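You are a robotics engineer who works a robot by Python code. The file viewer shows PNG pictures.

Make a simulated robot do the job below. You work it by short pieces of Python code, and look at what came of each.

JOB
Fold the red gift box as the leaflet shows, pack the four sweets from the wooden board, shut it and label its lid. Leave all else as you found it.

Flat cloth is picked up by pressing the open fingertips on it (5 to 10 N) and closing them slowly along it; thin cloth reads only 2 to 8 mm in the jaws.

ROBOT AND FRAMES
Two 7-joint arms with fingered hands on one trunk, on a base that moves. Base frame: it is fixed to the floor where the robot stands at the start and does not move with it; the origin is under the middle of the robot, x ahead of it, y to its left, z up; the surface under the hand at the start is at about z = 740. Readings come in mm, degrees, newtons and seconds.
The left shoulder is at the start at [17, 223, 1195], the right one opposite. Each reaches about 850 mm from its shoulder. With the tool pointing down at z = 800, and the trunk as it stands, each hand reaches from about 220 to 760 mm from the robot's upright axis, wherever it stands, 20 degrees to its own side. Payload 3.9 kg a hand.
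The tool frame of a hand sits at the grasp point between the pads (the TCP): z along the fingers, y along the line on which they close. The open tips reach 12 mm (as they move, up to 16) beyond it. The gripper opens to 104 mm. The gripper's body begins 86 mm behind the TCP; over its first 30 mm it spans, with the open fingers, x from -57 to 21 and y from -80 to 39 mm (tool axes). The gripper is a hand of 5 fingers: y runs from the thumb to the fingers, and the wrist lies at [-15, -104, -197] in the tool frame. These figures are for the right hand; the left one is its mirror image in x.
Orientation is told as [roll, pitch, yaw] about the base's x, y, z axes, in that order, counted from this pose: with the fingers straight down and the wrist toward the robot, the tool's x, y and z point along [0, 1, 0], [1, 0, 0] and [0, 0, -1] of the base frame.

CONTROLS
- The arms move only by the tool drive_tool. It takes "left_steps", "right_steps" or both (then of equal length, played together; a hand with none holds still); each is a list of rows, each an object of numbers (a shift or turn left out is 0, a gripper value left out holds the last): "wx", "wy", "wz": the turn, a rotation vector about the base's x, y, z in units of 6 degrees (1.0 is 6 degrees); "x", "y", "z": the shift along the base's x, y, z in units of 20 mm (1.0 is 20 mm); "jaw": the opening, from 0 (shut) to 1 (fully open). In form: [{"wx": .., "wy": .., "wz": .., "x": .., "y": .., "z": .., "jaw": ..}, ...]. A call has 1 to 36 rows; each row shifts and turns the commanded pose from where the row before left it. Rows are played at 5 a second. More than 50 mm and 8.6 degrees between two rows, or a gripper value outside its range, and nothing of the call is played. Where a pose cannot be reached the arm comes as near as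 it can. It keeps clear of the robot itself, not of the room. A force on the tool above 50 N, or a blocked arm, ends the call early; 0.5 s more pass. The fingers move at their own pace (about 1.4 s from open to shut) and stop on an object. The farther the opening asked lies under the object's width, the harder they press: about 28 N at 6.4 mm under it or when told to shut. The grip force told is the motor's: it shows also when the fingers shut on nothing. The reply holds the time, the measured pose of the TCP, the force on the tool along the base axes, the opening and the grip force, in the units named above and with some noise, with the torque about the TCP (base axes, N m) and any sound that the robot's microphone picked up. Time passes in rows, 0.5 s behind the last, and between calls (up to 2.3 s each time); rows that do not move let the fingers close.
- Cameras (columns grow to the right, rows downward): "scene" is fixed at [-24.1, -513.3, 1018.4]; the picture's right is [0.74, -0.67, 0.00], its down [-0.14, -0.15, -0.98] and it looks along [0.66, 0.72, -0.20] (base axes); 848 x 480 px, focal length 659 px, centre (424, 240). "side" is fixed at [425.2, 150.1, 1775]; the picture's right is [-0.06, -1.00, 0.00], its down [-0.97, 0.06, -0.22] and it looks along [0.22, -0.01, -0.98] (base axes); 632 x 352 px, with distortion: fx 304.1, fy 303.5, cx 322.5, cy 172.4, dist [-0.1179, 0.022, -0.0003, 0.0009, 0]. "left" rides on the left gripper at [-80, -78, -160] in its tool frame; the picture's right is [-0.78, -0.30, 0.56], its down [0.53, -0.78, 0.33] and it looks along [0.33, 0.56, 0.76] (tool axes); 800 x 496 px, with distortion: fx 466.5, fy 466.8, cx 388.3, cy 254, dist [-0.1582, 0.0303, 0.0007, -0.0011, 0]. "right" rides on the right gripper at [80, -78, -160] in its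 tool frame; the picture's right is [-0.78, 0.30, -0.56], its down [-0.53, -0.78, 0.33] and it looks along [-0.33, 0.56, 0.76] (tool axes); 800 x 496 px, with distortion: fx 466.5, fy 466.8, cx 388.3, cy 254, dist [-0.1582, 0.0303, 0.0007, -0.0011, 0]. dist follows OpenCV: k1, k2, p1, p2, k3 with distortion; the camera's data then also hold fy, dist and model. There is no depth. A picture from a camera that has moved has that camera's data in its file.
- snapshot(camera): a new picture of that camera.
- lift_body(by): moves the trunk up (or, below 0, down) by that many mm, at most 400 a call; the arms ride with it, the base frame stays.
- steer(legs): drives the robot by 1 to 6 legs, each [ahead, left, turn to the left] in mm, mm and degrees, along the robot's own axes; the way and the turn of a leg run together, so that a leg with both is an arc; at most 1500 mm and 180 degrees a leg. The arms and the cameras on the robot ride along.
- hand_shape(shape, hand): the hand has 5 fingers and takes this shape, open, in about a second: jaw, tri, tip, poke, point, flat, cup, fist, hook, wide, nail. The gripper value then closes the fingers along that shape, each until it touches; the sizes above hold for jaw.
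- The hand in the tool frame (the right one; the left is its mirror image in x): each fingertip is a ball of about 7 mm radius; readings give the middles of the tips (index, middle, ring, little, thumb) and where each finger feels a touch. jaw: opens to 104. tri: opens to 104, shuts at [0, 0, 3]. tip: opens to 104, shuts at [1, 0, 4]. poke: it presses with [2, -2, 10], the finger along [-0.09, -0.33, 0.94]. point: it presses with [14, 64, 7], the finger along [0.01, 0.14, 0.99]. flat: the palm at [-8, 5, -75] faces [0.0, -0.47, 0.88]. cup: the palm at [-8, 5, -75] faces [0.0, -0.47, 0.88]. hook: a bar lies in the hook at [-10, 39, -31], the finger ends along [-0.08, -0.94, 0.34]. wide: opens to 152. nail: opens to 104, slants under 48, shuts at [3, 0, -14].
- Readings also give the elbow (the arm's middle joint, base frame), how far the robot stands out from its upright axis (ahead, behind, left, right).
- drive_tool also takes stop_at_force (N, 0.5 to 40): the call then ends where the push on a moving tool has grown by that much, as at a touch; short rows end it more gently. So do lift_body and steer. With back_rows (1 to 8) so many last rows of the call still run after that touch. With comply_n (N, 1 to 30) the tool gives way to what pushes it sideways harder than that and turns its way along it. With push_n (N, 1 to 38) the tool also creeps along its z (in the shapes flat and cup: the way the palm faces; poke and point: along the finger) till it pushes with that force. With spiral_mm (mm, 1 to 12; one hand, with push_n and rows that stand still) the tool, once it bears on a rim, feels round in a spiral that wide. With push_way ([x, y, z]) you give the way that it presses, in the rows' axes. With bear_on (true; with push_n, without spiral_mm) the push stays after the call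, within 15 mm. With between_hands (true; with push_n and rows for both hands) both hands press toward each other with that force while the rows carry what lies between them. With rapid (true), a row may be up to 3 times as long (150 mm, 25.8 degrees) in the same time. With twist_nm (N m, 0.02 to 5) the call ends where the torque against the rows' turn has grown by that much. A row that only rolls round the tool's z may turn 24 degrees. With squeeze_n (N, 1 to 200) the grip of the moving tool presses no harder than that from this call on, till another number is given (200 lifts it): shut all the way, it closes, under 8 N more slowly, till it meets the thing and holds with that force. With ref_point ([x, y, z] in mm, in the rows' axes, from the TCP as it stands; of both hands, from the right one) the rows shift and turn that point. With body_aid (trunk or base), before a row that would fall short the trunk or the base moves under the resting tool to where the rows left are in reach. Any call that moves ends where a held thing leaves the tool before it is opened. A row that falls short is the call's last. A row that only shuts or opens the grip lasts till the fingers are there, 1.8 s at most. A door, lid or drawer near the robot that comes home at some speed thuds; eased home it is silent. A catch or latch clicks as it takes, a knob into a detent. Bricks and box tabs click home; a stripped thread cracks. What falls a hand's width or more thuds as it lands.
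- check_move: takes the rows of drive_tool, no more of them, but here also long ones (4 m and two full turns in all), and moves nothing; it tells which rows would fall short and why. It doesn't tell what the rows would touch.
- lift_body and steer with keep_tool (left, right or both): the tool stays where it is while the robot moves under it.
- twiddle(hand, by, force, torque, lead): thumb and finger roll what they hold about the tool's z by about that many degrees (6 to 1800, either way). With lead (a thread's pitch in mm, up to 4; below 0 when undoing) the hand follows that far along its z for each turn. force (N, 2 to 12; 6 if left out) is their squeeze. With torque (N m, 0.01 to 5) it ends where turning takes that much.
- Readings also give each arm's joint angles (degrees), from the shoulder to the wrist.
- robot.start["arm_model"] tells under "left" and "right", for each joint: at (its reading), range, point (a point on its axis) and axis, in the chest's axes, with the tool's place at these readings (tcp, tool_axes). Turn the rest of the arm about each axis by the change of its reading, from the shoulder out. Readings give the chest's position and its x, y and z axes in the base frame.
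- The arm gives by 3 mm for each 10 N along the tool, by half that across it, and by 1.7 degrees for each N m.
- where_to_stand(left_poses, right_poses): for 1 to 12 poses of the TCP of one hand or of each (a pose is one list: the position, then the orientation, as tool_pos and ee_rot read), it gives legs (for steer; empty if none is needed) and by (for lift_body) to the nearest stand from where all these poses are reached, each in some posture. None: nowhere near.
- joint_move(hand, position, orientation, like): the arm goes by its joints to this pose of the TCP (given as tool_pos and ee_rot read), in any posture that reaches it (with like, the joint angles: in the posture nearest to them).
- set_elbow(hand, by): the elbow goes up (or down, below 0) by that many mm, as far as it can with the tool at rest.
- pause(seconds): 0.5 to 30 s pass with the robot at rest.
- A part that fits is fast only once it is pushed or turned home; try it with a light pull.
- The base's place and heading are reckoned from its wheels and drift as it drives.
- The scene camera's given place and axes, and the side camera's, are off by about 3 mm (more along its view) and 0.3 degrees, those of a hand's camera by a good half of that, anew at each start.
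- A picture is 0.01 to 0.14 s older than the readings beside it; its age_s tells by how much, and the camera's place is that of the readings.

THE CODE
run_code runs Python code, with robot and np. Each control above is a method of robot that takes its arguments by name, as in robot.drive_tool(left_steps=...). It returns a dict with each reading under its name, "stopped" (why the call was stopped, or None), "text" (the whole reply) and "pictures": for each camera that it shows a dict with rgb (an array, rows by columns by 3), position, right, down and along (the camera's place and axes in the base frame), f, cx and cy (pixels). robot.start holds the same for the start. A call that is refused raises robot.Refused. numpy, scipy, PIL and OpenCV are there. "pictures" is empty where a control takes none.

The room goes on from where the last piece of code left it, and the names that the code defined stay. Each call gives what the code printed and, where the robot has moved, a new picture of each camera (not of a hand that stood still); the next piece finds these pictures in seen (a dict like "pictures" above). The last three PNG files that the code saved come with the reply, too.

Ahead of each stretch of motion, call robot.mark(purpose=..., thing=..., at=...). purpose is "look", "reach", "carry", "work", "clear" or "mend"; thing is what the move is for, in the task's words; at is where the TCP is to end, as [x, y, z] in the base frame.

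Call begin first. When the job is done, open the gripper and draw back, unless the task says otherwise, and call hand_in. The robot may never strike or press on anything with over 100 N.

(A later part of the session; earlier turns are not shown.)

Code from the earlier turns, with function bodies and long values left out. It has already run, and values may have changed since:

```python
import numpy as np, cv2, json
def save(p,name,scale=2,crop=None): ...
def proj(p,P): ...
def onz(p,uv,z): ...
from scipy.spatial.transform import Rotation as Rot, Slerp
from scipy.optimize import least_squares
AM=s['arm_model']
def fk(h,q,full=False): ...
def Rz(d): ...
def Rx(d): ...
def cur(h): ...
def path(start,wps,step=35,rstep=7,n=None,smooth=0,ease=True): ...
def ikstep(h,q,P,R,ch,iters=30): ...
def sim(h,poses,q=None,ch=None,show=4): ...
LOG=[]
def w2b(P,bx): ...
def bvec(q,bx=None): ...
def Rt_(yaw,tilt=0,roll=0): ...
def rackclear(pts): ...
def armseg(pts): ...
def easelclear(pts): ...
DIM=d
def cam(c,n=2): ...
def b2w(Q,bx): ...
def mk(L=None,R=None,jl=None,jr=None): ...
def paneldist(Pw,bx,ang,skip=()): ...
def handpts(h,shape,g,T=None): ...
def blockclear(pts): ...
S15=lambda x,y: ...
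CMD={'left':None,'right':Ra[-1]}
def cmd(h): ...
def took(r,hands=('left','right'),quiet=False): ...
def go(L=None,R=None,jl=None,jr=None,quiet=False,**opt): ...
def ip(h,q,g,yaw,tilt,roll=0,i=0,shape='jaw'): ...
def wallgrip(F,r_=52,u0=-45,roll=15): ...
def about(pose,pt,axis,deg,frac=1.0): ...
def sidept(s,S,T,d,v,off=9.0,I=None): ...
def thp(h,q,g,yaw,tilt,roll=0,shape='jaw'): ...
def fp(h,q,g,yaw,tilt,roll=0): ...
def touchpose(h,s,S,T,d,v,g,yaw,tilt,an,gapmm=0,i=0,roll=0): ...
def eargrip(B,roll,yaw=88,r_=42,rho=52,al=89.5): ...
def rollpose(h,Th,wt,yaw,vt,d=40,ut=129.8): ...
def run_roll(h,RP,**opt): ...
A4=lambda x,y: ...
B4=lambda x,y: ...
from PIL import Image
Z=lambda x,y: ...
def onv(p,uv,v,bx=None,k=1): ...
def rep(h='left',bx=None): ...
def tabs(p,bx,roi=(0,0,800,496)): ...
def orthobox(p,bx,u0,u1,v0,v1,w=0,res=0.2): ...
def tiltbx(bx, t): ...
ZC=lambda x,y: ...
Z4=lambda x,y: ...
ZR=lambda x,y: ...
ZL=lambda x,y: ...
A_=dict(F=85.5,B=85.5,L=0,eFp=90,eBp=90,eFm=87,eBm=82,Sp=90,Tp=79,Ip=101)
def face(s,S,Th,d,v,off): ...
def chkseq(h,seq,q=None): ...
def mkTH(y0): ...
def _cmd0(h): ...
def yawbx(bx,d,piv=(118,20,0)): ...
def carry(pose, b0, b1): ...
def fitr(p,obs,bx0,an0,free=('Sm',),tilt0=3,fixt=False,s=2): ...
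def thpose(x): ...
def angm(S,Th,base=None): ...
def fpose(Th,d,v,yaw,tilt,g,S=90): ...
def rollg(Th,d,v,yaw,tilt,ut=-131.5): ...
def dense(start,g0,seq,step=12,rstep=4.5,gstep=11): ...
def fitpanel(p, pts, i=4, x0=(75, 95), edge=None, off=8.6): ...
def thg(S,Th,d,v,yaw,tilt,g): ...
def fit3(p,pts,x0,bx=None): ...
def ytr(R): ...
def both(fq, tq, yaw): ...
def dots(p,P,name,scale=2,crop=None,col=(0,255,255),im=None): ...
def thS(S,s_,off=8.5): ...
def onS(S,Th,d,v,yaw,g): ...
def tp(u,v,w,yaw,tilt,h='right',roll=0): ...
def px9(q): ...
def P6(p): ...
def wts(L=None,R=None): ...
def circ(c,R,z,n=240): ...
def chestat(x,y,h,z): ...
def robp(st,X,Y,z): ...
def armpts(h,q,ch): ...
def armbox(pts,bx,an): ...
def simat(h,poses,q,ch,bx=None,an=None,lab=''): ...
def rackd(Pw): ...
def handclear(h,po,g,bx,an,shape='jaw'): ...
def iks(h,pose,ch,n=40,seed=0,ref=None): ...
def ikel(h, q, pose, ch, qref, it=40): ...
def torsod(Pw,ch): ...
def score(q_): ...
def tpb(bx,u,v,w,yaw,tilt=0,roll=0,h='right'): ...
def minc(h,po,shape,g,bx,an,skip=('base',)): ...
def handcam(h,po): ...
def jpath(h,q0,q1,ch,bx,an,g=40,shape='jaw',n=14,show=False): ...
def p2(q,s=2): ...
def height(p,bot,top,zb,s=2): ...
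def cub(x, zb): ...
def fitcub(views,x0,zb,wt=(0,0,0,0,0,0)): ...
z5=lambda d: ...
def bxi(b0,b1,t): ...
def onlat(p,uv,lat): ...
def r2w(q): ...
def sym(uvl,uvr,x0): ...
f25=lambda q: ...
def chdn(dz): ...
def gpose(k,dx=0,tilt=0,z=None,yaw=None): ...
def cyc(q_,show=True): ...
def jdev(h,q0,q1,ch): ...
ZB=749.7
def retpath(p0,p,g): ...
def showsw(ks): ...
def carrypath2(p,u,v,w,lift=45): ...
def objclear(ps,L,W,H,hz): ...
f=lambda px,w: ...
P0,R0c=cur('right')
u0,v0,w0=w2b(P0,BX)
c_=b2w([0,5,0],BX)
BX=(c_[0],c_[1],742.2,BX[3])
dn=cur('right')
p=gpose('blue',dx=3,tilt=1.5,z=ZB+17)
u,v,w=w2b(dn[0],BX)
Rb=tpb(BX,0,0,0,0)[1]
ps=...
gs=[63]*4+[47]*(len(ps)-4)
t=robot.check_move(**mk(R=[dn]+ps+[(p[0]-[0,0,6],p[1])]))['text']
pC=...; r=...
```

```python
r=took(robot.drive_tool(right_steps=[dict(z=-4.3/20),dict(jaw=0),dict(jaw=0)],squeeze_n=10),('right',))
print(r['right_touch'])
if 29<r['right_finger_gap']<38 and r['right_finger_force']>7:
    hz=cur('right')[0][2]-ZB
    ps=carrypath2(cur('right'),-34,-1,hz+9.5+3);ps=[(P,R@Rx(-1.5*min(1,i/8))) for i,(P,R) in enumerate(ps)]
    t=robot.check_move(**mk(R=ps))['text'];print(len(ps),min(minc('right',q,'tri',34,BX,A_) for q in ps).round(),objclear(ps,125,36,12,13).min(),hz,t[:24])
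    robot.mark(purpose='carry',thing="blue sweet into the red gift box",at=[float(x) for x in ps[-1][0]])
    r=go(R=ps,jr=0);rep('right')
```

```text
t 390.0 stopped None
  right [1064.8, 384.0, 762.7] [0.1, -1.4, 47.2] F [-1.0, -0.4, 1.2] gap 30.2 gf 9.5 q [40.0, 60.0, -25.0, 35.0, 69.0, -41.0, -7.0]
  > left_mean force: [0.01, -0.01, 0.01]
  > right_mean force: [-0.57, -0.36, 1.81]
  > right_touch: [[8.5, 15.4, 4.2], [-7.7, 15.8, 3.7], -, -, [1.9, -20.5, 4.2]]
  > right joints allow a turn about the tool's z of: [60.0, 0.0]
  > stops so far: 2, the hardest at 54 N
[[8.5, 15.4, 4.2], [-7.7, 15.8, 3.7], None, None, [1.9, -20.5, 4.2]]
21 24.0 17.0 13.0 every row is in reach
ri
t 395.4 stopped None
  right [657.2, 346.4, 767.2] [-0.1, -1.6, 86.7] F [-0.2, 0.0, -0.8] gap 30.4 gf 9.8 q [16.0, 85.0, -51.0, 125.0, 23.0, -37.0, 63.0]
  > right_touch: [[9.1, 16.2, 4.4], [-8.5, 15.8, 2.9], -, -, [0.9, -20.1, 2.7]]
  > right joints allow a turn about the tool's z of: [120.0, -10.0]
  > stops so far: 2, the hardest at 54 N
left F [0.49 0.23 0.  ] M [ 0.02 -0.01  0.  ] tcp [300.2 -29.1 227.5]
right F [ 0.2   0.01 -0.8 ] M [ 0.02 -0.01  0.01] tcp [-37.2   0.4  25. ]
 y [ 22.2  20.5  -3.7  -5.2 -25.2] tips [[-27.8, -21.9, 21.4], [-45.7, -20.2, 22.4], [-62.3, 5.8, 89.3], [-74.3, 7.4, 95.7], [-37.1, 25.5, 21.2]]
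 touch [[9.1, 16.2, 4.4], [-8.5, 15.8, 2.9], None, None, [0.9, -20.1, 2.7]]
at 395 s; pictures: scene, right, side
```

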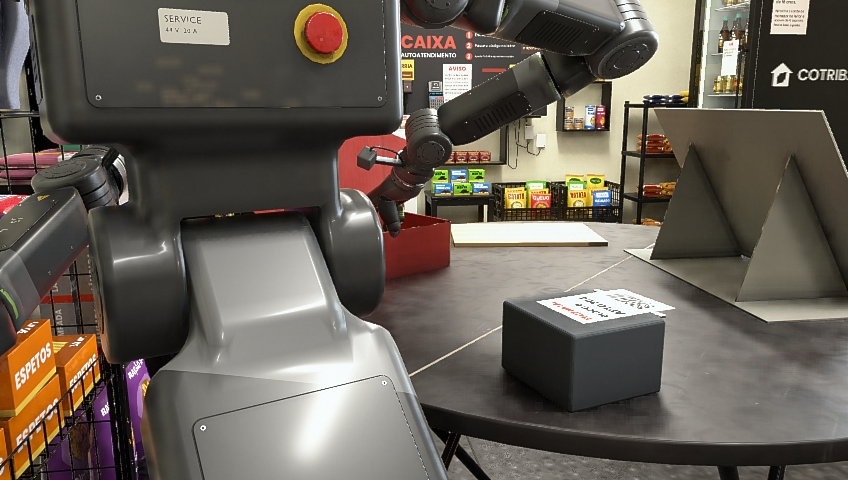

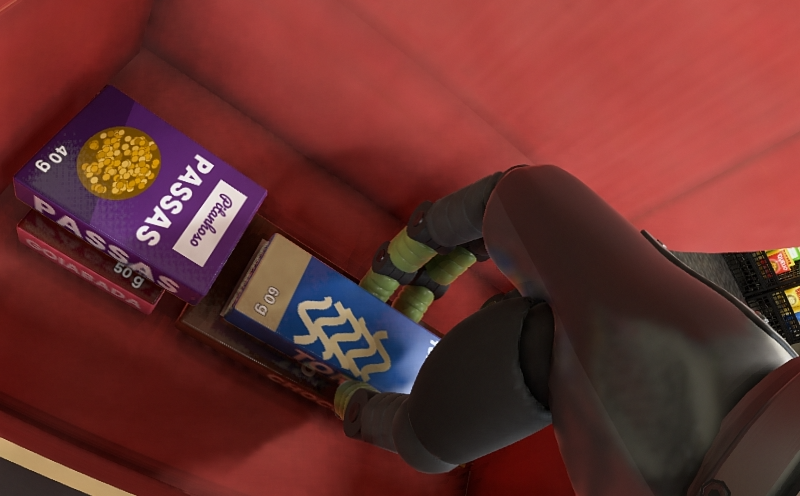

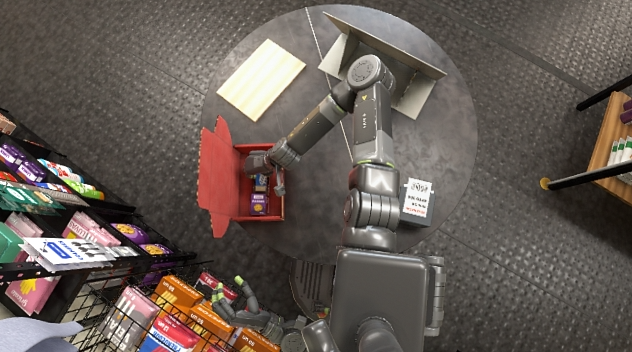

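```python
sc=cam('scene',10);sd=cam('side',10)
save(sc,'a.png',7,(490,275,690,420))
q=dict(sd);save(q,'b.png',14,(385,165,450,235))
print(Image.open('leaf.png').size)
```

```text
(2100, 1485)
at 395 s; pictures: a.png, b.png
```

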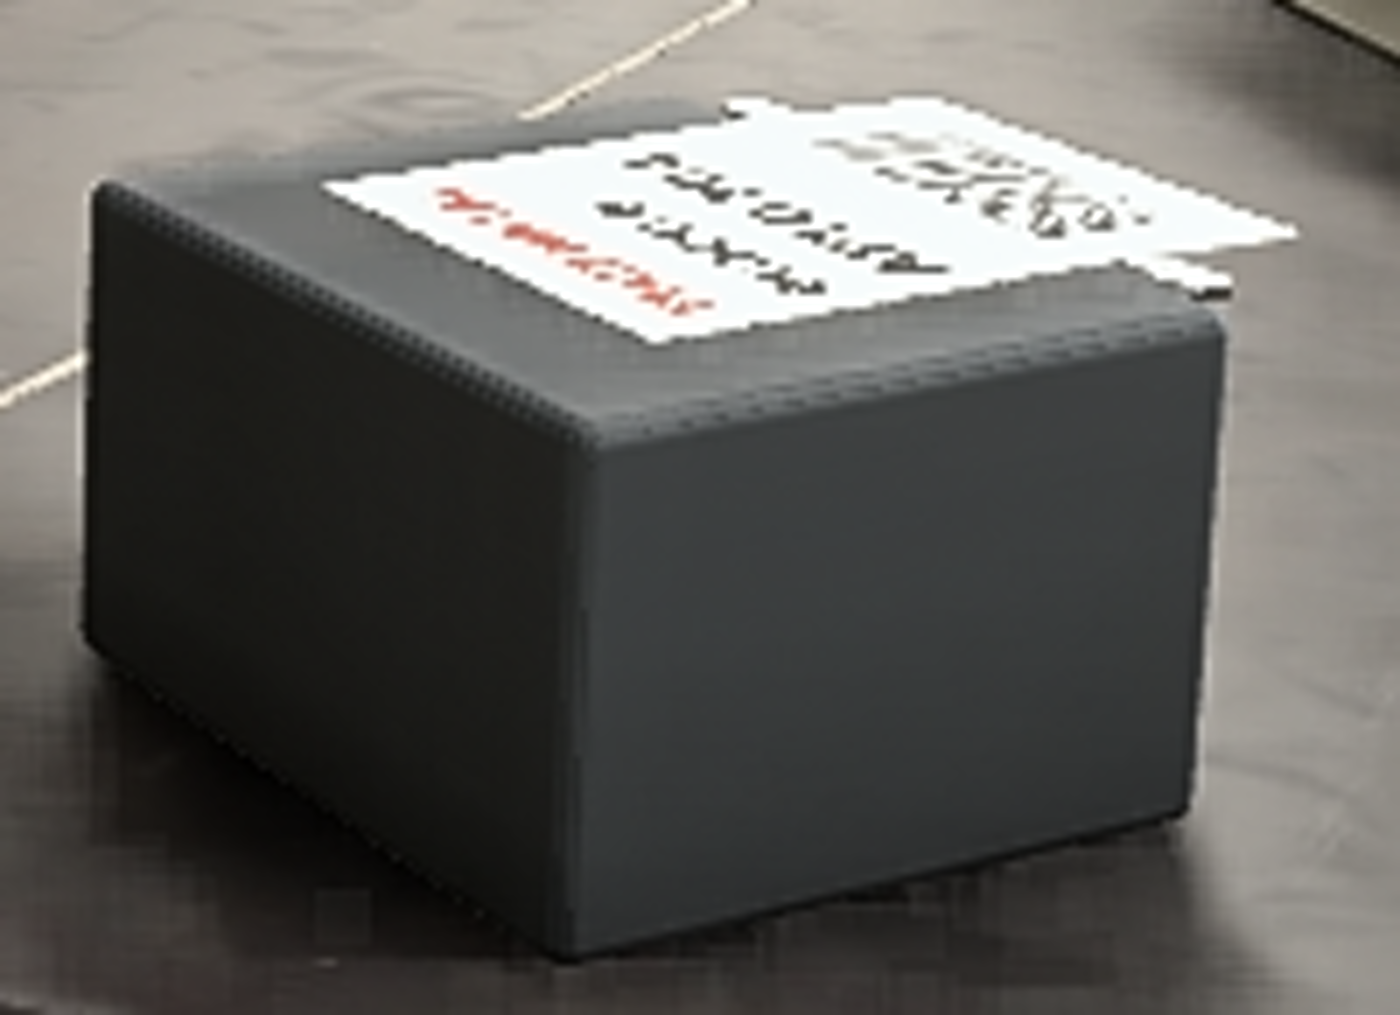

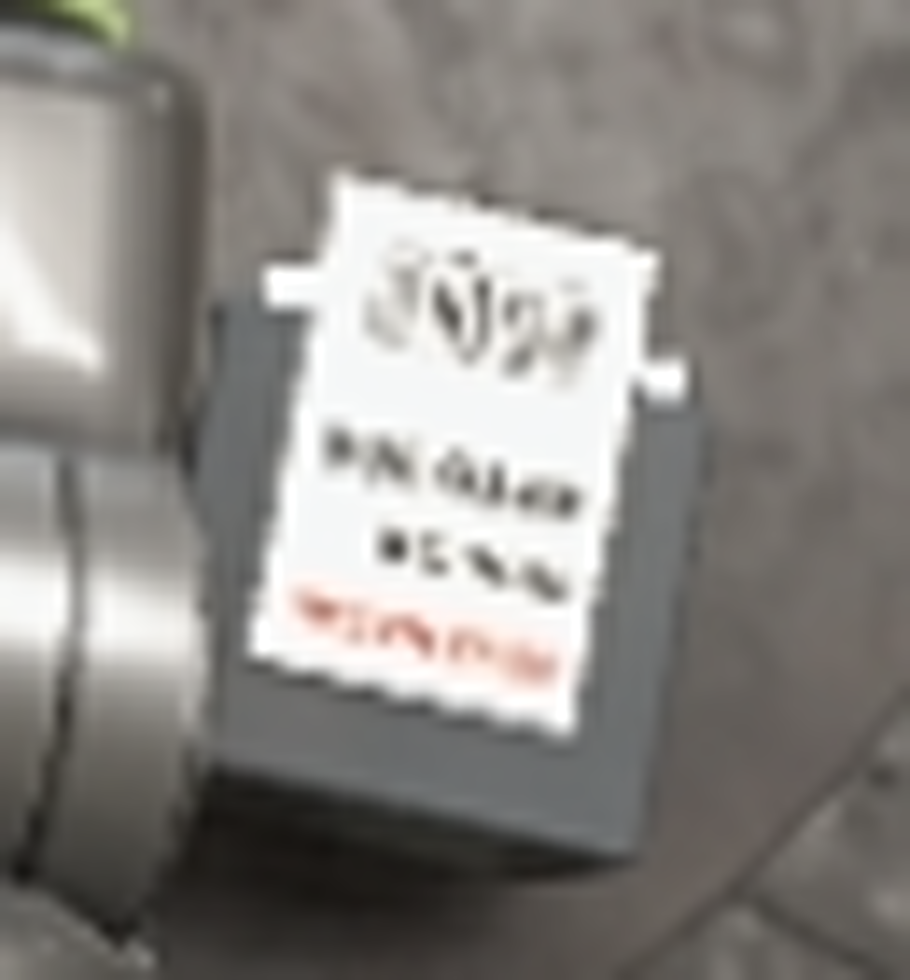

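View /workdir/runs/start0/leaf.png

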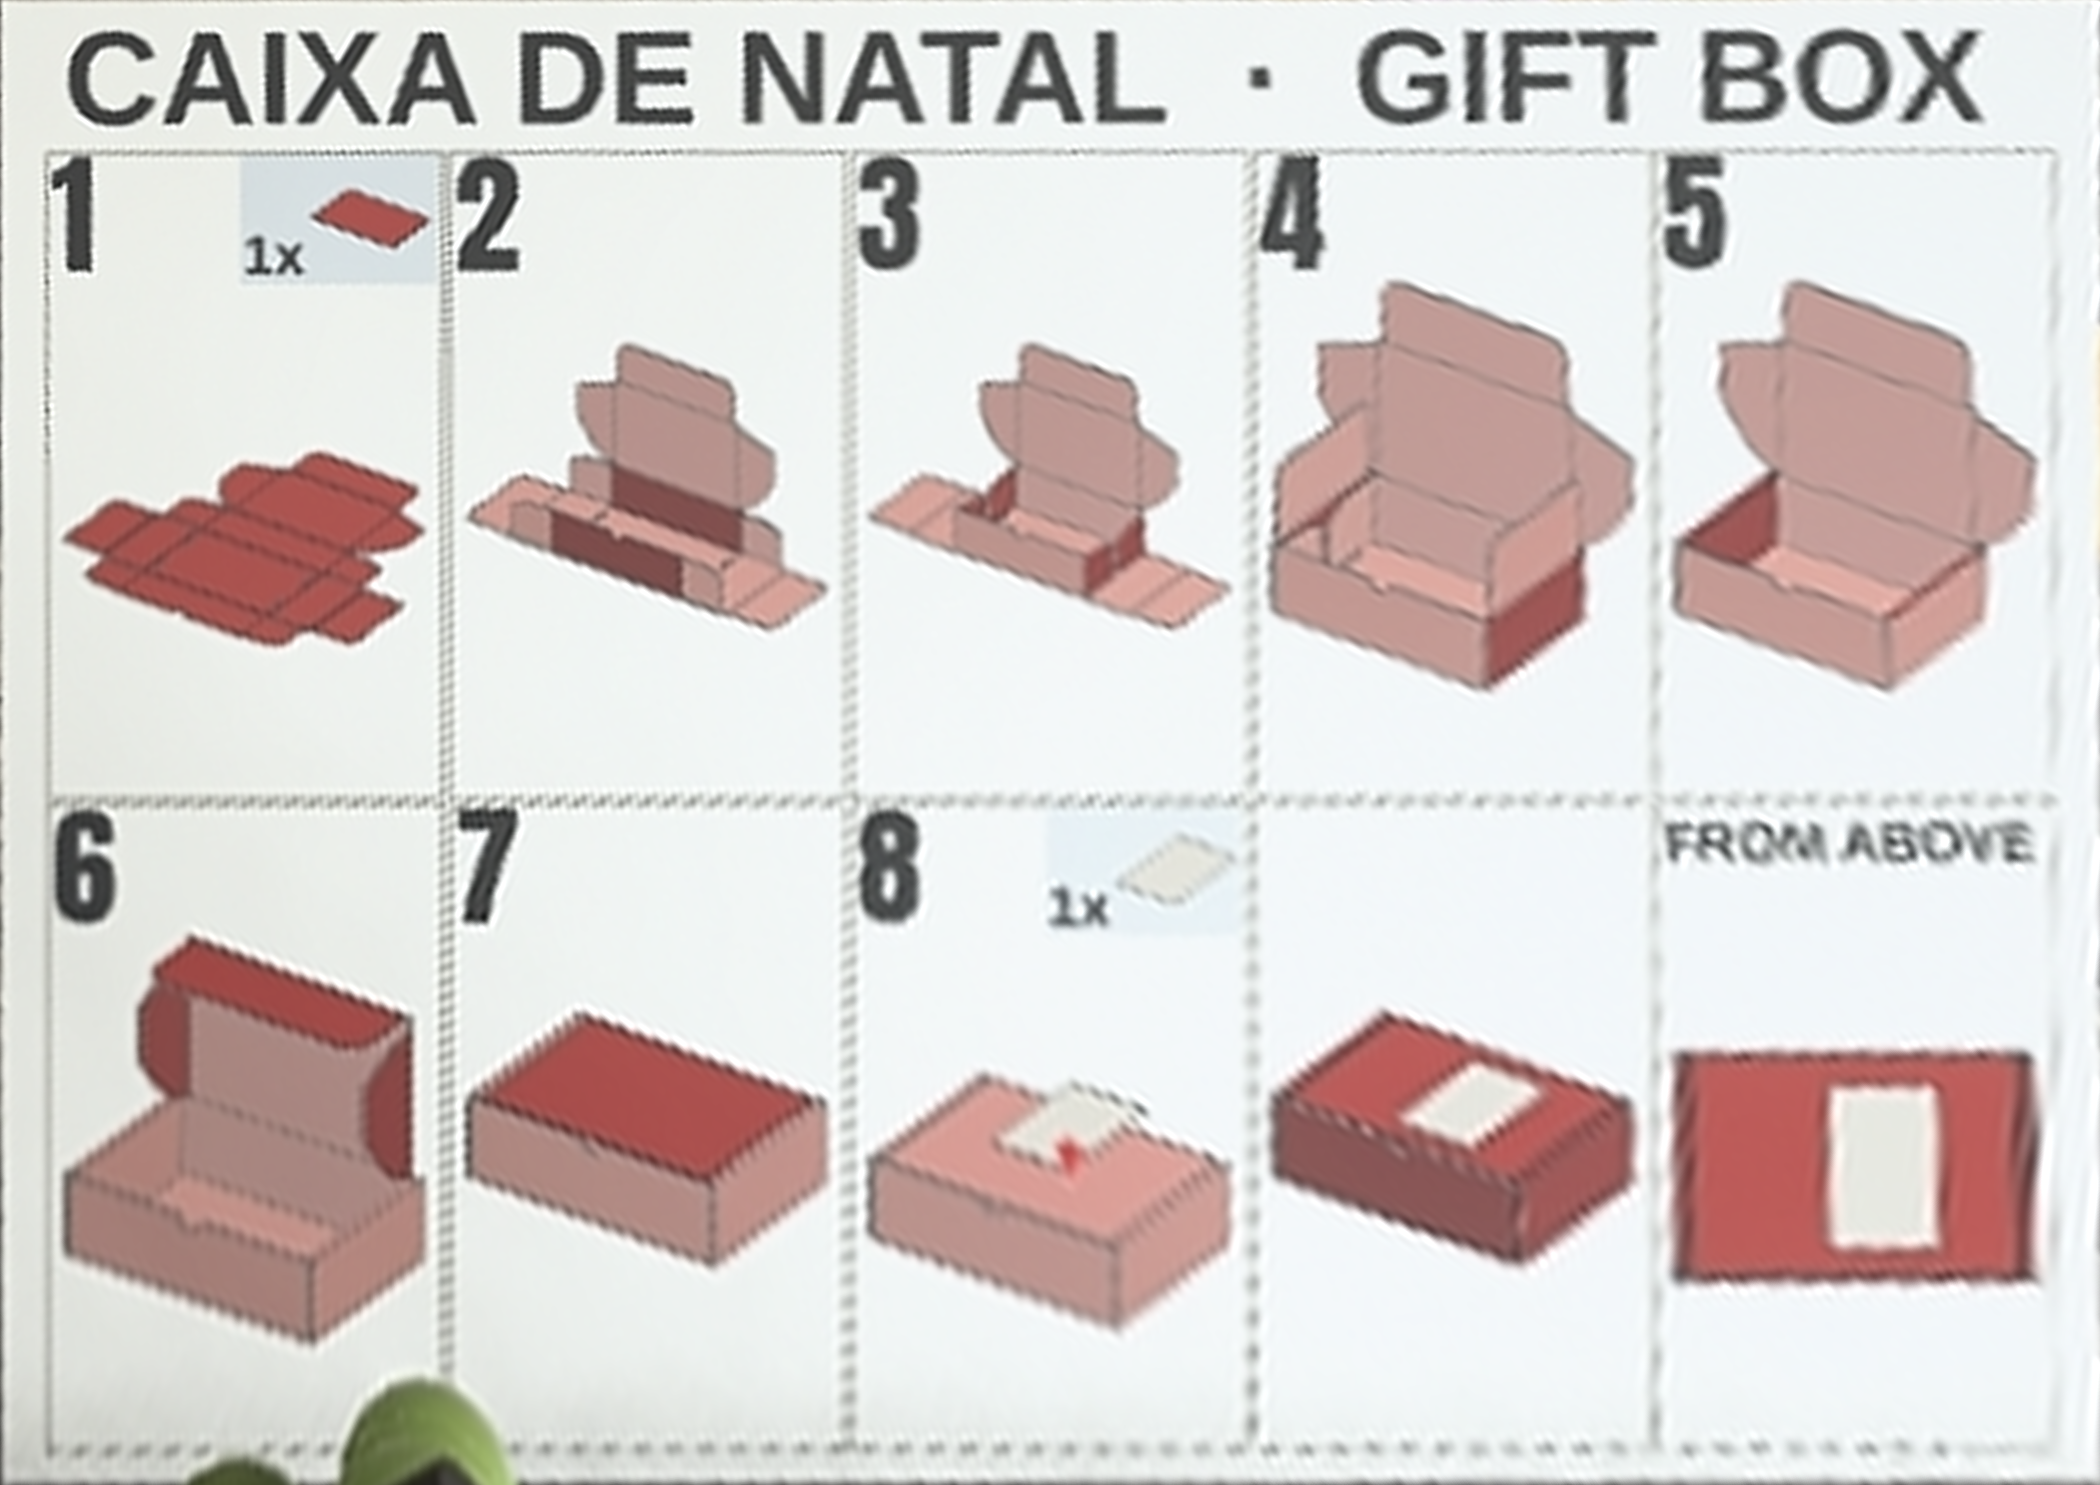

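```python
seenS={}
for r_ in LOG:
    for h in ('left','right'):
        seenS.setdefault((h,r_[h+'_shape']),(r_[h+'_fingertips'],r_[h+'_finger_gap']))
for k,v in seenS.items(): print(k,v)
a7=lambda q:p2(q,7)+[490,275];b14=lambda q:p2(q,14)+[385,165]
LA=dict(rl=((320,185),(250,655)),rr=((657,345),(573,738)),fr=((1303,233),(660,256)),fl=((922,94),(337,172)))
LP={}
for k,(u1,u2) in LA.items():
    o=least_squares(lambda P:np.r_[proj(sc,P)-a7(u1),proj(sd,P)-b14(u2)],[530,-180,820.]);LP[k]=o.x;print(k,o.x.round(1),o.fun.round(1))
for k,(u1,u2) in dict(stripR=((1230,285),(685,385)),stripL=((728,100),(265,285)),blkRR=((590,425),(635,858))).items():
    o=least_squares(lambda P:np.r_[proj(sc,P)-a7(u1),proj(sd,P)-b14(u2)],[530,-180,820.]);print(k,o.x.round(1),o.fun.round(1))
print('bottom',onz(sc,a7([(84,645),(565,966),(1190,820)]),740).round(1))
print([height(sc,np.array(b)+7*np.array([490,275]),np.array(t)+7*np.array([490,275]),740,7) for b,t in (((565,966),(585,428)),((1190,820),(1225,315)),((84,645),(92,185)))])
```

```text
('left', 'jaw') ([[-6.2, 58.0, 3.3], [10.8, 59.5, 4.5], [28.3, 59.4, 0.5], [43.4, 56.7, -19.4], [0.0, -58.8, 2.5]], 103.7)
('right', 'jaw') ([[5.8, 58.0, 3.2], [-10.6, 59.3, 4.2], [-27.6, 58.6, 0.4], [-43.0, 55.9, -19.2], [-0.2, -59.0, 2.0]], 103.9)
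('right', 'nail') ([[0.5, 57.5, 2.0], [-8.8, -2.8, -43.0], [-25.0, -7.6, -49.2], [-37.0, -8.5, -58.0], [-0.2, -59.0, 2.0]], 103.8)
('left', 'tip') ([[-0.5, 58.7, 1.9], [8.6, -2.5, -44.7], [25.5, -6.9, -52.7], [37.3, -8.9, -56.7], [0.0, -59.9, 0.6]], 95.8)
('left', 'flat') ([[-10.1, 91.9, -20.0], [10.6, 100.5, -12.9], [32.3, 93.0, -19.0], [55.7, 68.7, -28.9], [-46.9, 54.1, -47.4]], 96.0)
('right', 'tri') ([[9.6, 58.4, 3.2], [-9.5, 59.3, 3.5], [-24.4, -7.5, -52.7], [-36.8, -8.5, -57.0], [1.3, -59.0, 1.6]], 103.9)
('left', 'wide') ([[-7.2, 81.9, -13.9], [11.2, 82.7, -12.0], [27.9, 80.1, -14.9], [44.6, 75.3, -35.4], [0.2, -83.8, -13.2]], 149.1)
rl [ 493.6 -112.3  815.9] [ 0. -0. -0.  0.]
rr [ 470.6 -186.1  815.6] [-0.1  0.   0.3 -0.3]
fr [ 579.7 -220.   815.1] [ 0.  -0.  -0.1  0. ]
fl [ 603.6 -144.8  815. ] [ 0.1 -0.  -0.3  0.3]
stripR [ 550.5 -224.2  815. ] [-0.2  0.1  0.6 -0.5]
stripL [ 578.7 -125.6  814.8] [ 0. -0. -0.  0.]
blkRR [ 441.5 -196.2  814.5] [ 0.  -0.  -0.1  0.1]
bottom [[ 476.6  -83.7  740. ]
 [ 442.6 -195.6  740. ]
 [ 542.8 -228.5  740. ]]
[(array([ 442.6, -195.6,  740. ]), np.float64(73.6)), (array([ 542.8, -228.5,  740. ]), np.float64(73.6)), (array([476.6, -83.7, 740. ]), np.float64(73.0))]
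at 395 s; pictures: none, as the robot has not moved
```

```python
POKE=np.array([[2.6,0.3,3.4],[-8.8,-2.8,-44],[-25,-7.5,-52],[-37,-8.7,-57],[10,-26,-42.]])
def Tsh(h,T=None):
    T=POKE if T is None else T
    return T*([1,1,1] if h=='right' else [-1,1,1])
HPK={h:handpts(h,'tip',0,Tsh(h)) for h in ('left','right')}
def lidfr(L,B=None):
    B=A_['B'] if B is None else B
    H=np.array([0,-DIM['b']-DIM['hb']*np.cos(np.radians(B)),DIM['hb']*np.sin(np.radians(B))]);l=np.radians(L+B-90)
    return H,np.array([0,np.sin(l),np.cos(l)]),np.array([0,np.cos(l),-np.sin(l)])
def wingpt(sg,L,ph,a,s,off=9.3):
    H,e,n=lidfr(L);Uu=np.array([sg,0,0.]);f=np.radians(ph);t=Uu*np.cos(f)+n*np.sin(f);m=Uu*np.sin(f)-n*np.cos(f)
    return H+Uu*DIM['al']+a*e+s*t+off*m,-m
def flappt(L,K,d,u,off=9.3):
    H,e,n=lidfr(L);f=np.radians(K);t=e*np.cos(f)+n*np.sin(f);m=e*np.sin(f)-n*np.cos(f)
    return H+[u,0,0]+DIM['dl']*e+d*t+off*m,-m
def pkpose(h,q,ytr_,bx):
    s=-1 if h=='right' else 1;R=Rt_(bx[3]+180-s*ytr_[0],ytr_[1],-s*ytr_[2]);return (b2w(q,bx)-R@Tsh(h)[0],R)
def pkinfo(h,pose,c,bx,an,skip=()):
    P,Rr,N=HPK[h];Pw=pose[0]+P@pose[1].T;d=paneldist(Pw,bx,an,('base','eFp','eFm','eBp','eBm')+tuple(skip));tipd=np.linalg.norm(P-Tsh(h)[0],axis=1)
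    m=tipd>16;best=min((float((x-Rr-1)[m].min()),k,str(N[m][(x-Rr)[m].argmin()])) for k,x in d.items())
    ct=pose[1].T@bvec(c,bx)*([1,1,1] if h=='right' else [-1,1,1]);ax=np.array([-0.09,-0.33,0.94]);do=np.array([0,0.943,0.331])
    return 'clr %.0f %s %s axis %.0f dorsal %.2f'%(best[0],best[1],best[2],np.degrees(np.arccos(ct@ax)),ct@do)
def anl(L,Wp,Wm=None,K=0): return dict(A_,L=L,Wp=Wp,Wm=Wp if Wm is None else Wm,K=K)
KEY=[(1,0,112,57),(1,25,112,54),(1,50,112,51),(1,75,112,48),(1,101,112,46),(20,100,112,46),(40,96,112,46),(58,92,112,46)]
for name,f in (('a',lambda ph,L:(-15-0.25*ph,0,55)),('b',lambda ph,L:(-15-0.25*ph,-10,50)),('c',lambda ph,L:(-12-0.25*ph,0,70)),('d',lambda ph,L:(-5-0.3*ph,-10,45+0.2*ph))):
    print(name)
    for L,ph,a,s in KEY:
        q,c=wingpt(-1,L,ph,a,s);po=pkpose('right',q,f(ph,L),BX);print('  ',L,ph,q.round(),pkinfo('right',po,c,BX,anl(L,ph)),'wrist',w2b(po[0]+po[1]@[-15,-104,-197],BX).round())
```

```text
a
   1 0 [-169.  -98.  189.] clr 5 Wm f0 axis 84 dorsal -0.99 wrist [-310.   48.  290.]
   1 25 [-165.  -74.  190.] clr 9 Wm f0 axis 69 dorsal -0.93 wrist [-289.   86.  291.]
   1 50 [-152.  -55.  191.] clr 12 Wm f0 axis 56 dorsal -0.77 wrist [-258.  118.  292.]
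   1 75 [-133.  -44.  192.] clr 14 Wm f0 axis 44 dorsal -0.53 wrist [-220.  139.  292.]
   1 101 [-112.  -42.  192.] clr 14 Wm f0 axis 38 dorsal -0.22 wrist [-178.  151.  292.]
   20 100 [-113.   -7.  172.] clr 13 Wm f0 axis 41 dorsal -0.25 wrist [-180.  185.  272.]
   40 96 [-116.   21.  140.] clr 13 Wm f0 axis 42 dorsal -0.32 wrist [-186.  211.  241.]
   58 92 [-120.   35.  105.] clr 14 Wm f0 axis 41 dorsal -0.35 wrist [-193.  224.  206.]
b
   1 0 [-169.  -98.  189.] clr 7 Wm f0 axis 77 dorsal -0.94 wrist [-307.   25.  321.]
   1 25 [-165.  -74.  190.] clr 10 Wm f0 axis 63 dorsal -0.89 wrist [-289.   63.  322.]
   1 50 [-152.  -55.  191.] clr 13 Wm f0 axis 50 dorsal -0.74 wrist [-260.   94.  323.]
   1 75 [-133.  -44.  192.] clr 14 Wm f0 axis 40 dorsal -0.51 wrist [-225.  116.  323.]
   1 101 [-112.  -42.  192.] clr 14 Wm f0 axis 37 dorsal -0.21 wrist [-185.  128.  323.]
   20 100 [-113.   -7.  172.] clr 13 Wm f0 axis 40 dorsal -0.25 wrist [-186.  163.  304.]
   40 96 [-116.   21.  140.] clr 14 Wm f0 axis 41 dorsal -0.31 wrist [-192.  189.  272.]
   58 92 [-120.   35.  105.] clr 14 Wm f0 axis 39 dorsal -0.34 wrist [-199.  201.  237.]
c
   1 0 [-169.  -98.  189.] clr 6 Wm f0 axis 83 dorsal -0.99 wrist [-337.   45.  241.]
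   1 25 [-165.  -74.  190.] clr 10 Wm f0 axis 66 dorsal -0.90 wrist [-317.   86.  242.]
   1 50 [-152.  -55.  191.] clr 13 Wm f0 axis 49 dorsal -0.72 wrist [-285.  120.  243.]
   1 75 [-133.  -44.  192.] clr 15 Wm f0 axis 34 dorsal -0.46 wrist [-247.  145.  244.]
   1 101 [-112.  -42.  192.] clr 15 Wm f0 axis 24 dorsal -0.14 wrist [-204.  159.  244.]
   20 100 [-113.   -7.  172.] clr 15 Wm f0 axis 27 dorsal -0.16 wrist [-206.  194.  224.]
   40 96 [-116.   21.  140.] clr 15 Wm f0 axis 29 dorsal -0.23 wrist [-212.  219.  192.]
   58 92 [-120.   35.  105.] clr 15 Wm f0 axis 28 dorsal -0.27 wrist [-219.  231.  157.]
d
   1 0 [-169.  -98.  189.] clr 9 Wm f0 axis 68 dorsal -0.92 wrist [-316.   -4.  335.]
   1 25 [-165.  -74.  190.] clr 12 Wm f0 axis 57 dorsal -0.83 wrist [-308.   42.  322.]
   1 50 [-152.  -55.  191.] clr 14 Wm f0 axis 44 dorsal -0.65 wrist [-286.   84.  308.]
   1 75 [-133.  -44.  192.] clr 15 Wm f0 axis 32 dorsal -0.40 wrist [-255.  118.  293.]
   1 101 [-112.  -42.  192.] clr 15 Wm f0 axis 24 dorsal -0.10 wrist [-214.  142.  277.]
   20 100 [-113.   -7.  172.] clr 15 Wm f0 axis 27 dorsal -0.13 wrist [-216.  176.  258.]
   40 96 [-116.   21.  140.] clr 15 Wm f0 axis 29 dorsal -0.20 wrist [-222.  200.  228.]
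   58 92 [-120.   35.  105.] clr 15 Wm f0 axis 28 dorsal -0.23 wrist [-229.  211.  196.]
at 395 s; pictures: none, as the robot has not moved
```

```python
fam=lambda ph,L:(-15-0.25*ph,-5,55)
def sweep(h,bx,f=fam,keys=None):
    sg=1 if h=='left' else -1
    return [pkpose(h,wingpt(sg,L,ph,a,s)[0],f(ph,L),bx) for L,ph,a,s in (keys or KEY)]
def evalstand(st_,cz,bx,f=fam):
    ch=chestat(*st_,cz);print('stand',st_,cz,'box',np.round(bx),'leg',round(np.hypot(*(robp(st_,-117,-103,0)[:2]-[851,62]))-515),'feet',round(np.hypot(st_[0]-478,st_[1]-251)-270),round(np.hypot(st_[0]-636,st_[1]+296)-270))
    for h,seed in (('left',[24,32,-17,81,86,-49,14]),('right',[24,32,-17,81,86,-49,14]),('right',[24,32,-17,81,-86,-49,14])):
        ps=sweep(h,bx,f);q_,e,pts=ikel(h,seed,ps[0],ch,[20,30,-35],8)
        o=sim(h,path(ps[0],ps[1:],step=15),q=q_,ch=ch,show=0)
        print('  ',h,q_.round(),o[-1][0].round(),'err',round(max(x[1] for x in o)),'rack',round(min(rackclear(x[3]) for x in o)),'easel',round(min(easelclear(x[3]) for x in o)),'block',round(min(blockclear(x[3]) for x in o)),'min|q6|',round(min(abs(x[0][5]) for x in o)),'elb0',pts[3].round())
evalstand((330,-130,72),1230,BX)
evalstand((320,-90,66),1230,BX)
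evalstand((335,-150,62),1230,BX)
evalstand((315,-173,56),1240,(615,240,742.2,-123))
evalstand((310,-130,52),1240,(630,240,742.2,-128))
```

```text
stand (330, -130, 72) 1230 box [620. 349. 742. -94.] leg 53 feet 139 78
   left [ 29.  19. -32.  93.  17. -50.  88.] [  7.   0. -41.  98. -39. -62. 123.] err 0 rack 175 easel 577 block 258 min|q6| 52 elb0 [ 83. 137. 966.]
   right [ 73.  19. -29.   2.  99. -63. -25.] [ 65.  16. -30.   2. 125. -75. -49.] err 189 rack 676 easel 251 block 334 min|q6| 62 elb0 [ 733.   69. 1154.]
   right [ 67.  21. -14.  10.  83. -63. -18.] [ 12.  36. -14.  86.  62. -35.  41.] err 0 rack 700 easel 139 block 188 min|q6| 35 elb0 [ 742.   52. 1127.]
stand (320, -90, 66) 1230 box [620. 349. 742. -94.] leg 55 feet 106 107
   left [ 21.  24. -30. 105.  10. -55.  97.] [  2.   3. -44. 104. -45. -68. 129.] err 0 rack 139 easel 577 block 270 min|q6| 57 elb0 [ 60. 173. 954.]
   right [ 70.  17. -30.   4.  99. -64. -23.] [ 65.  13. -32.   2. 124. -77. -49.] err 183 rack 678 easel 252 block 335 min|q6| 65 elb0 [ 732.   69. 1140.]
   right [ 70.  16. -13.   4.  81. -65. -23.] [ 68.  16. -18.   2. 109. -75. -50.] err 210 rack 722 easel 252 block 347 min|q6| 65 elb0 [ 734.   68. 1141.]
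stand (335, -150, 62) 1230 box [620. 349. 742. -94.] leg 87 feet 156 65
   left [ 23.  30. -26.  98.  17. -49.  94.] [  5.   7. -35. 103. -38. -65. 127.] err 0 rack 158 easel 577 block 265 min|q6| 52 elb0 [ 69. 151. 974.]
   right [ 71.   8. -32.   6.  96. -54. -18.] [ 67.   6. -32.   2. 120. -62. -42.] err 159 rack 683 easel 251 block 319 min|q6| 53 elb0 [ 717.   12. 1139.]
   right [ 73.   7. -16.   2.  81. -54. -21.] [ 68.   8. -18.   2. 106. -60. -43.] err 175 rack 711 easel 251 block 329 min|q6| 52 elb0 [ 716.   17. 1153.]
stand (315, -173, 56) 1240 box [ 615.  240.  742. -123.] leg 132 feet 184 74
   left [ 32.  31. -29.  82.  59. -42.  50.] [ -2.  17. -23. 108.  -6. -43.  96.] err 0 rack 139 easel 645 block 316 min|q6| 42 elb0 [  96.  188. 1010.]
   right [ 34.  33. -27.  77.  68. -43.  40.] [ -1.  23. -21. 108.   3. -40.  92.] err 0 rack 712 easel 112 block 113 min|q6| 40 elb0 [ 744. -245. 1018.]
   right [ 30.  24. -13.  77.  60. -52.  34.] [ -5.  12. -11. 108.   9. -42.  74.] err 0 rack 712 easel 147 block 94 min|q6| 42 elb0 [ 708. -223.  989.]
stand (310, -130, 52) 1240 box [ 630.  240.  742. -128.] leg 120 feet 146 96
   left [ 30.  32. -28.  86.  57. -42.  53.] [ -5.  17. -23. 111.  -7. -43.  95.] err 0 rack 104 easel 647 block 335 min|q6| 42 elb0 [ 106.  239. 1005.]
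   right [ 29.  37. -26.  84.  66. -42.  45.] [ -6.  23. -19. 112.   1. -41.  93.] err 0 rack 711 easel 117 block 111 min|q6| 41 elb0 [ 732. -261. 1015.]
   right [ 25.  26. -10.  84.  58. -53.  37.] [ -9.  11.  -9. 112.   8. -41.  74.] err 0 rack 711 easel 154 block 89 min|q6| 41 elb0 [ 691. -233.  979.]
at 395 s; pictures: none, as the robot has not moved
```

```python
LC=np.mean(list(LP.values()),0);LE=(LP['fr']+LP['fl']-LP['rr']-LP['rl']);LE[2]=0;LE/=np.linalg.norm(LE);LL=np.array([-LE[1],LE[0],0]);LAZ=np.degrees(np.arctan2(LE[1],LE[0]));print(LC.round(1),LAZ)
def blockd(Pw):
    q=np.c_[(Pw-LC)@LE,(Pw-LC)@LL,Pw[:,2]];return np.linalg.norm(np.stack([np.maximum(np.maximum(-83-q[:,0],q[:,0]-25),0),np.maximum(np.abs(q[:,1]+2)-60,0),np.maximum(q[:,2]-815,0)],1),axis=1)
def bodyd(Pw,st_,cz):
    Q=(Pw-[st_[0],st_[1],0])@Rz(st_[2]);hz=cz-283
    hip=np.linalg.norm(np.c_[Q[:,0]+32,np.maximum(np.abs(Q[:,1])-128,0),Q[:,2]-hz],axis=1)-0
    return np.minimum(hip-64,torsod(Pw,chestat(*st_,cz)))
BX4=(615,240,742.2,-123)
for st_,cz in (((315,-173,56),1240),((315,-173,56),1200),((300,-140,45),1220),((280,-130,35),1220)):
  ch=chestat(*st_,cz);print(st_,cz)
  for al in (163,150,135):
    po=(LC+LE*45,Rt_(al,60));best=[]
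    for seed in ([10,60,-20,90,100,-80,-60],[10,60,-20,90,-80,80,120],[-20,50,10,90,60,-80,-30]):
      for ref in ([0,45,-10],[15,60,-30],[-20,40,10]):
        q_,e,pts=ikel('right',seed,po,ch,ref,6);rg=np.array(AM['right']['range']);mg=np.minimum(q_-rg[:,0],rg[:,1]-q_).min()
        if e<1: best.append((round(min(easelclear(pts),130)+min(mg,25)),q_.round().astype(int).tolist(),round(easelclear(pts)),pts[3].round().astype(int).tolist()))
    best.sort(reverse=True);print('  pick',al,best[:2])
    pl_=(b2w([-20,43,97],BX4),Rt_(BX4[3]+180+al-163,60));q_,e,pts=ikel('right',[0,35,-30,110,-20,-20,40],pl_,ch,[0,35,-35],6)
    print('  place',q_.round(),round(e),'block',blockd(armseg(pts)).min().round(),'body',bodyd(armseg(pts)[12:],st_,cz).min().round())
```

```text
[ 536.9 -165.8  815.4] -16.867746684575398
(315, -173, 56) 1240
  pick 163 [(148, [-8, 50, -32, 79, 141, -97, -128], 131, [704, -438, 1023]), (148, [-8, 50, -32, 79, -39, 97, 52], 131, [704, -438, 1023])]
  place [-12. -15. -13.  86.  17.  23. -35.] 0 block 55.0 body -34.0
  pick 150 [(155, [-17, 54, -28, 83, -30, 87, 46], 159, [697, -471, 1042]), (151, [-21, 48, -18, 83, 143, -91, -129], 159, [669, -476, 1023])]
  place [ -6. -10. -29.  80.  58.  45. -68.] 0 block 63.0 body -9.0
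  pick 135 [(155, [-30, 54, -22, 88, -21, 78, 38], 196, [676, -505, 1057]), (155, [-34, 40, -3, 88, -37, 85, 51], 196, [612, -512, 1021])]
  place [   4.  -11.  -40.   69. -108.  -71.  104.] 0 block 79.0 body 0.0
(315, -173, 56) 1200
  pick 163 [(152, [-11, 56, -29, 89, -35, 93, 55], 131, [717, -456, 1009]), (149, [-11, 56, -29, 88, 145, -93, -125], 131, [717, -456, 1009])]
  place [-14. -18. -13.  95.  17.  16. -38.] 0 block 46.0 body -37.0
  pick 150 [(155, [-22, 59, -25, 92, -26, 83, 47], 159, [710, -486, 1032]), (153, [-28, 45, -4, 92, 139, -92, -119], 159, [647, -496, 985])]
  place [ -7. -10. -30.  89.  65.  43. -79.] 0 block 50.0 body -11.0
  pick 135 [(155, [-37, 58, -15, 97, -19, 74, 40], 196, [683, -521, 1046]), (155, [-38, 33, 11, 97, 135, -89, -117], 196, [569, -520, 973])]
  place [   3.  -10.  -41.   79. -104.  -70.   95.] 0 block 56.0 body 0.0
(300, -140, 45) 1220
  pick 163 [(138, [2, 47, -32, 76, 136, -107, -120], 131, [648, -436, 988]), (138, [2, 47, -32, 76, -44, 107, 60], 131, [648, -436, 988])]
  place [-14. -17. -15.  90. -11.  16.  -9.] 0 block 54.0 body -36.0
  pick 150 [(149, [-6, 52, -30, 81, 144, -96, -125], 159, [639, -473, 1007]), (149, [-6, 52, -30, 81, -36, 96, 55], 159, [639, -473, 1008])]
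  place [-10. -13. -28.  85.  49.  33. -65.] 0 block 70.0 body -29.0
  pick 135 [(155, [-18, 55, -26, 86, -26, 84, 48], 196, [623, -509, 1030]), (153, [-23, 43, -6, 86, 139, -92, -120], 196, [567, -503, 990])]
  place [   0.  -11.  -44.   75. -109.  -62.  101.] 0 block 78.0 body 0.0
(280, -130, 35) 1220
  pick 163 [(130, [20, 40, -45, 64, 134, -114, -119], 131, [616, -414, 981]), (130, [20, 40, -45, 64, 134, -114, -119], 131, [616, -414, 981])]
  place [-10. -16. -19.  86. -27.  15.   9.] 0 block 56.0 body -35.0
  pick 150 [(138, [9, 42, -32, 70, 135, -107, -117], 159, [583, -451, 975]), (138, [9, 42, -32, 70, -45, 107, 63], 159, [583, -451, 975])]
  place [ -8. -16. -28.  81.  36.  26. -54.] 0 block 80.0 body -33.0
  pick 135 [(152, [-1, 48, -30, 77, -35, 93, 59], 196, [563, -496, 993]), (150, [-1, 48, -29, 77, 144, -93, -121], 196, [563, -496, 993])]
  place [ -0. -15. -43.  72.  64.  53. -75.] 0 block 99.0 body -1.0
at 395 s; pictures: none, as the robot has not moved
```

```python
def swiv(h,po,ch,seed,n=14):
    # postures along the elbow's circle
    q0,e,ea,pts=ikstep(h,np.array(seed,float),po[0],po[1],ch,80);out=[]
    if e>1: return out
    for sg in (1,-1):
        q=q0.copy();last=None
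        for i in range(n):
            p,r_,P,axs=fk(h,q,True);J=np.vstack([np.cross(axs,p-P).T/200,axs.T]);nv=np.linalg.svd(J)[2][-1]
            nv=nv*(np.sign(nv@last) if last is not None else sg);last=nv
            q,e,ea,pts=ikstep(h,q+nv*12,po[0],po[1],ch,20)
            if e>1: break
            out.append((q.copy(),pts))
    return out
def bestsw(h,po,st_,cz,seeds):
    ch=chestat(*st_,cz);rg=np.array(AM[h]['range']);res=[]
    for s_ in seeds:
        for q_,pts in swiv(h,po,ch,s_):
            sg=armseg(pts);v=[easelclear(pts)-55,blockd(sg).min()-50,bodyd(sg[10:],st_,cz).min()-50,2*np.minimum(q_-rg[:,0],rg[:,1]-q_).min(),rackclear(pts)-60]
            res.append((round(min(v)),q_.round().astype(int).tolist(),np.round(v).astype(int).tolist(),pts[3].round().astype(int).tolist()))
    res.sort(reverse=True);return res[:1]
for st_,cz,bx in (((318,-170,68),1240,(600,265,742.2,-116)),((318,-170,68),1240,(625,265,742.2,-113)),((305,-150,64),1230,(630,280,742.2,-114))):
    evalstand(st_,cz,bx)
    for al in (170,163,150):
        print('  pick',al,bestsw('right',(LC+LE*45,Rt_(al,60)),st_,cz,[[-8,50,-32,79,-39,97,52]]))
        print('  place',bestsw('right',(b2w([-20,43,97],bx),Rt_(bx[3]+180+al-163,60)),st_,cz,[[-10,20,-30,90,-40,30,50]]))
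```

```text
stand (318, -170, 68) 1240 box [ 600.  265.  742. -116.] leg 98 feet 180 72
   left [ 38.  21. -33.  76.  54. -43.  50.] [  4.  10. -30. 103.  -9. -44.  94.] err 0 rack 161 easel 649 block 304 min|q6| 43 elb0 [  93.  149. 1006.]
   right [ 29.  42. -23.  78.  76. -41.  37.] [ -7.  29. -13. 110.   7. -37.  94.] err 0 rack 702 easel 90 block 134 min|q6| 37 elb0 [ 780. -199. 1032.]
   right [ 26.  32.  -7.  78.  67. -52.  32.] [ -9.  18.  -3. 110.  15. -40.  74.] err 0 rack 702 easel 139 block 97 min|q6| 40 elb0 [ 740. -181.  996.]
  pick 170 [(46, [-12, 62, -44, 83, -26, 90, 36], [46, 190, 257, 50, 724], [785, -371, 1075])]
  place [(15, [0, 22, -44, 93, 82, 44, -64], [190, 15, 32, 90, 537], [637, -273, 931])]
  pick 163 [(57, [-19, 63, -41, 84, -21, 87, 32], [57, 193, 256, 57, 724], [781, -387, 1082])]
  place [(19, [5, 22, -53, 91, 91, 57, -70], [179, 19, 26, 90, 511], [645, -249, 933])]
  pick 150 [(70, [-20, 68, -51, 86, -4, 80, 18], [73, 191, 254, 70, 724], [793, -389, 1105])]
  place [(46, [25, 22, -81, 87, 112, 90, -72], [158, 50, 46, 51, 460], [675, -160, 958])]
stand (318, -170, 68) 1240 box [ 625.  265.  742. -113.] leg 98 feet 180 72
   left [ 37.  19. -33.  78.  45. -42.  59.] [  4.   5. -32. 101. -17. -46. 100.] err 0 rack 176 easel 617 block 278 min|q6| 43 elb0 [ 103.  144. 1000.]
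   right [ 35.  40. -24.  68.  85. -45.  24.] [ -4.  36. -15. 105.  17. -33.  91.] err 0 rack 728 easel 86 block 162 min|q6| 33 elb0 [ 781. -174. 1041.]
   right [ 32.  32.  -8.  68.  74. -54.  22.] [ -6.  24.  -4. 105.  25. -37.  70.] err 0 rack 728 easel 130 block 116 min|q6| 37 elb0 [ 751. -158. 1013.]
  pick 170 [(46, [-12, 62, -44, 83, -26, 90, 36], [46, 190, 257, 50, 724], [785, -371, 1075])]
  place [(27, [2, 28, -45, 92, 82, 42, -58], [155, 27, 66, 101, 571], [669, -274, 944])]
  pick 163 [(57, [-19, 63, -41, 84, -21, 87, 32], [57, 193, 256, 57, 724], [781, -387, 1082])]
  place [(16, [-1, 21, -40, 92, 82, 44, -65], [193, 16, 39, 89, 545], [634, -274, 930])]
  pick 150 [(70, [-20, 68, -51, 86, -4, 80, 18], [73, 191, 254, 70, 724], [793, -389, 1105])]
  place [(46, [20, 26, -73, 89, 108, 81, -70], [137, 46, 55, 69, 495], [688, -189, 958])]
stand (305, -150, 64) 1230 box [ 630.  280.  742. -114.] leg 106 feet 167 92
   left [ 36.  21. -32.  81.  43. -44.  63.] [  5.   7. -32. 103. -19. -50. 103.] err 0 rack 149 easel 624 block 296 min|q6| 45 elb0 [ 99. 179. 991.]
   right [ 40.  36. -25.  62.  85. -48.  21.] [  1.  37. -19. 104.  20. -33.  89.] err 0 rack 722 easel 106 block 155 min|q6| 33 elb0 [ 762. -153. 1036.]
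   right [ 38.  29. -10.  62.  73. -56.  19.] [ -2.  25.  -6. 104.  27. -39.  69.] err 0 rack 722 easel 151 block 106 min|q6| 39 elb0 [ 735. -137. 1013.]
  pick 170 [(46, [-3, 65, -55, 82, -24, 92, 35], [49, 190, 272, 46, 705], [775, -365, 1078])]
  place [(25, [4, 27, -44, 92, 82, 37, -58], [179, 25, 70, 99, 562], [647, -268, 933])]
  pick 163 [(53, [-3, 68, -60, 83, -16, 88, 28], [53, 193, 274, 54, 705], [780, -369, 1092])]
  place [(15, [0, 20, -39, 92, 82, 39, -65], [221, 15, 41, 86, 536], [608, -267, 918])]
  pick 150 [(64, [4, 73, -80, 86, 3, 83, 13], [66, 191, 272, 64, 705], [792, -364, 1114])]
  place [(44, [20, 25, -71, 89, 107, 76, -72], [157, 44, 58, 79, 486], [669, -192, 946])]
at 395 s; pictures: none, as the robot has not moved
```

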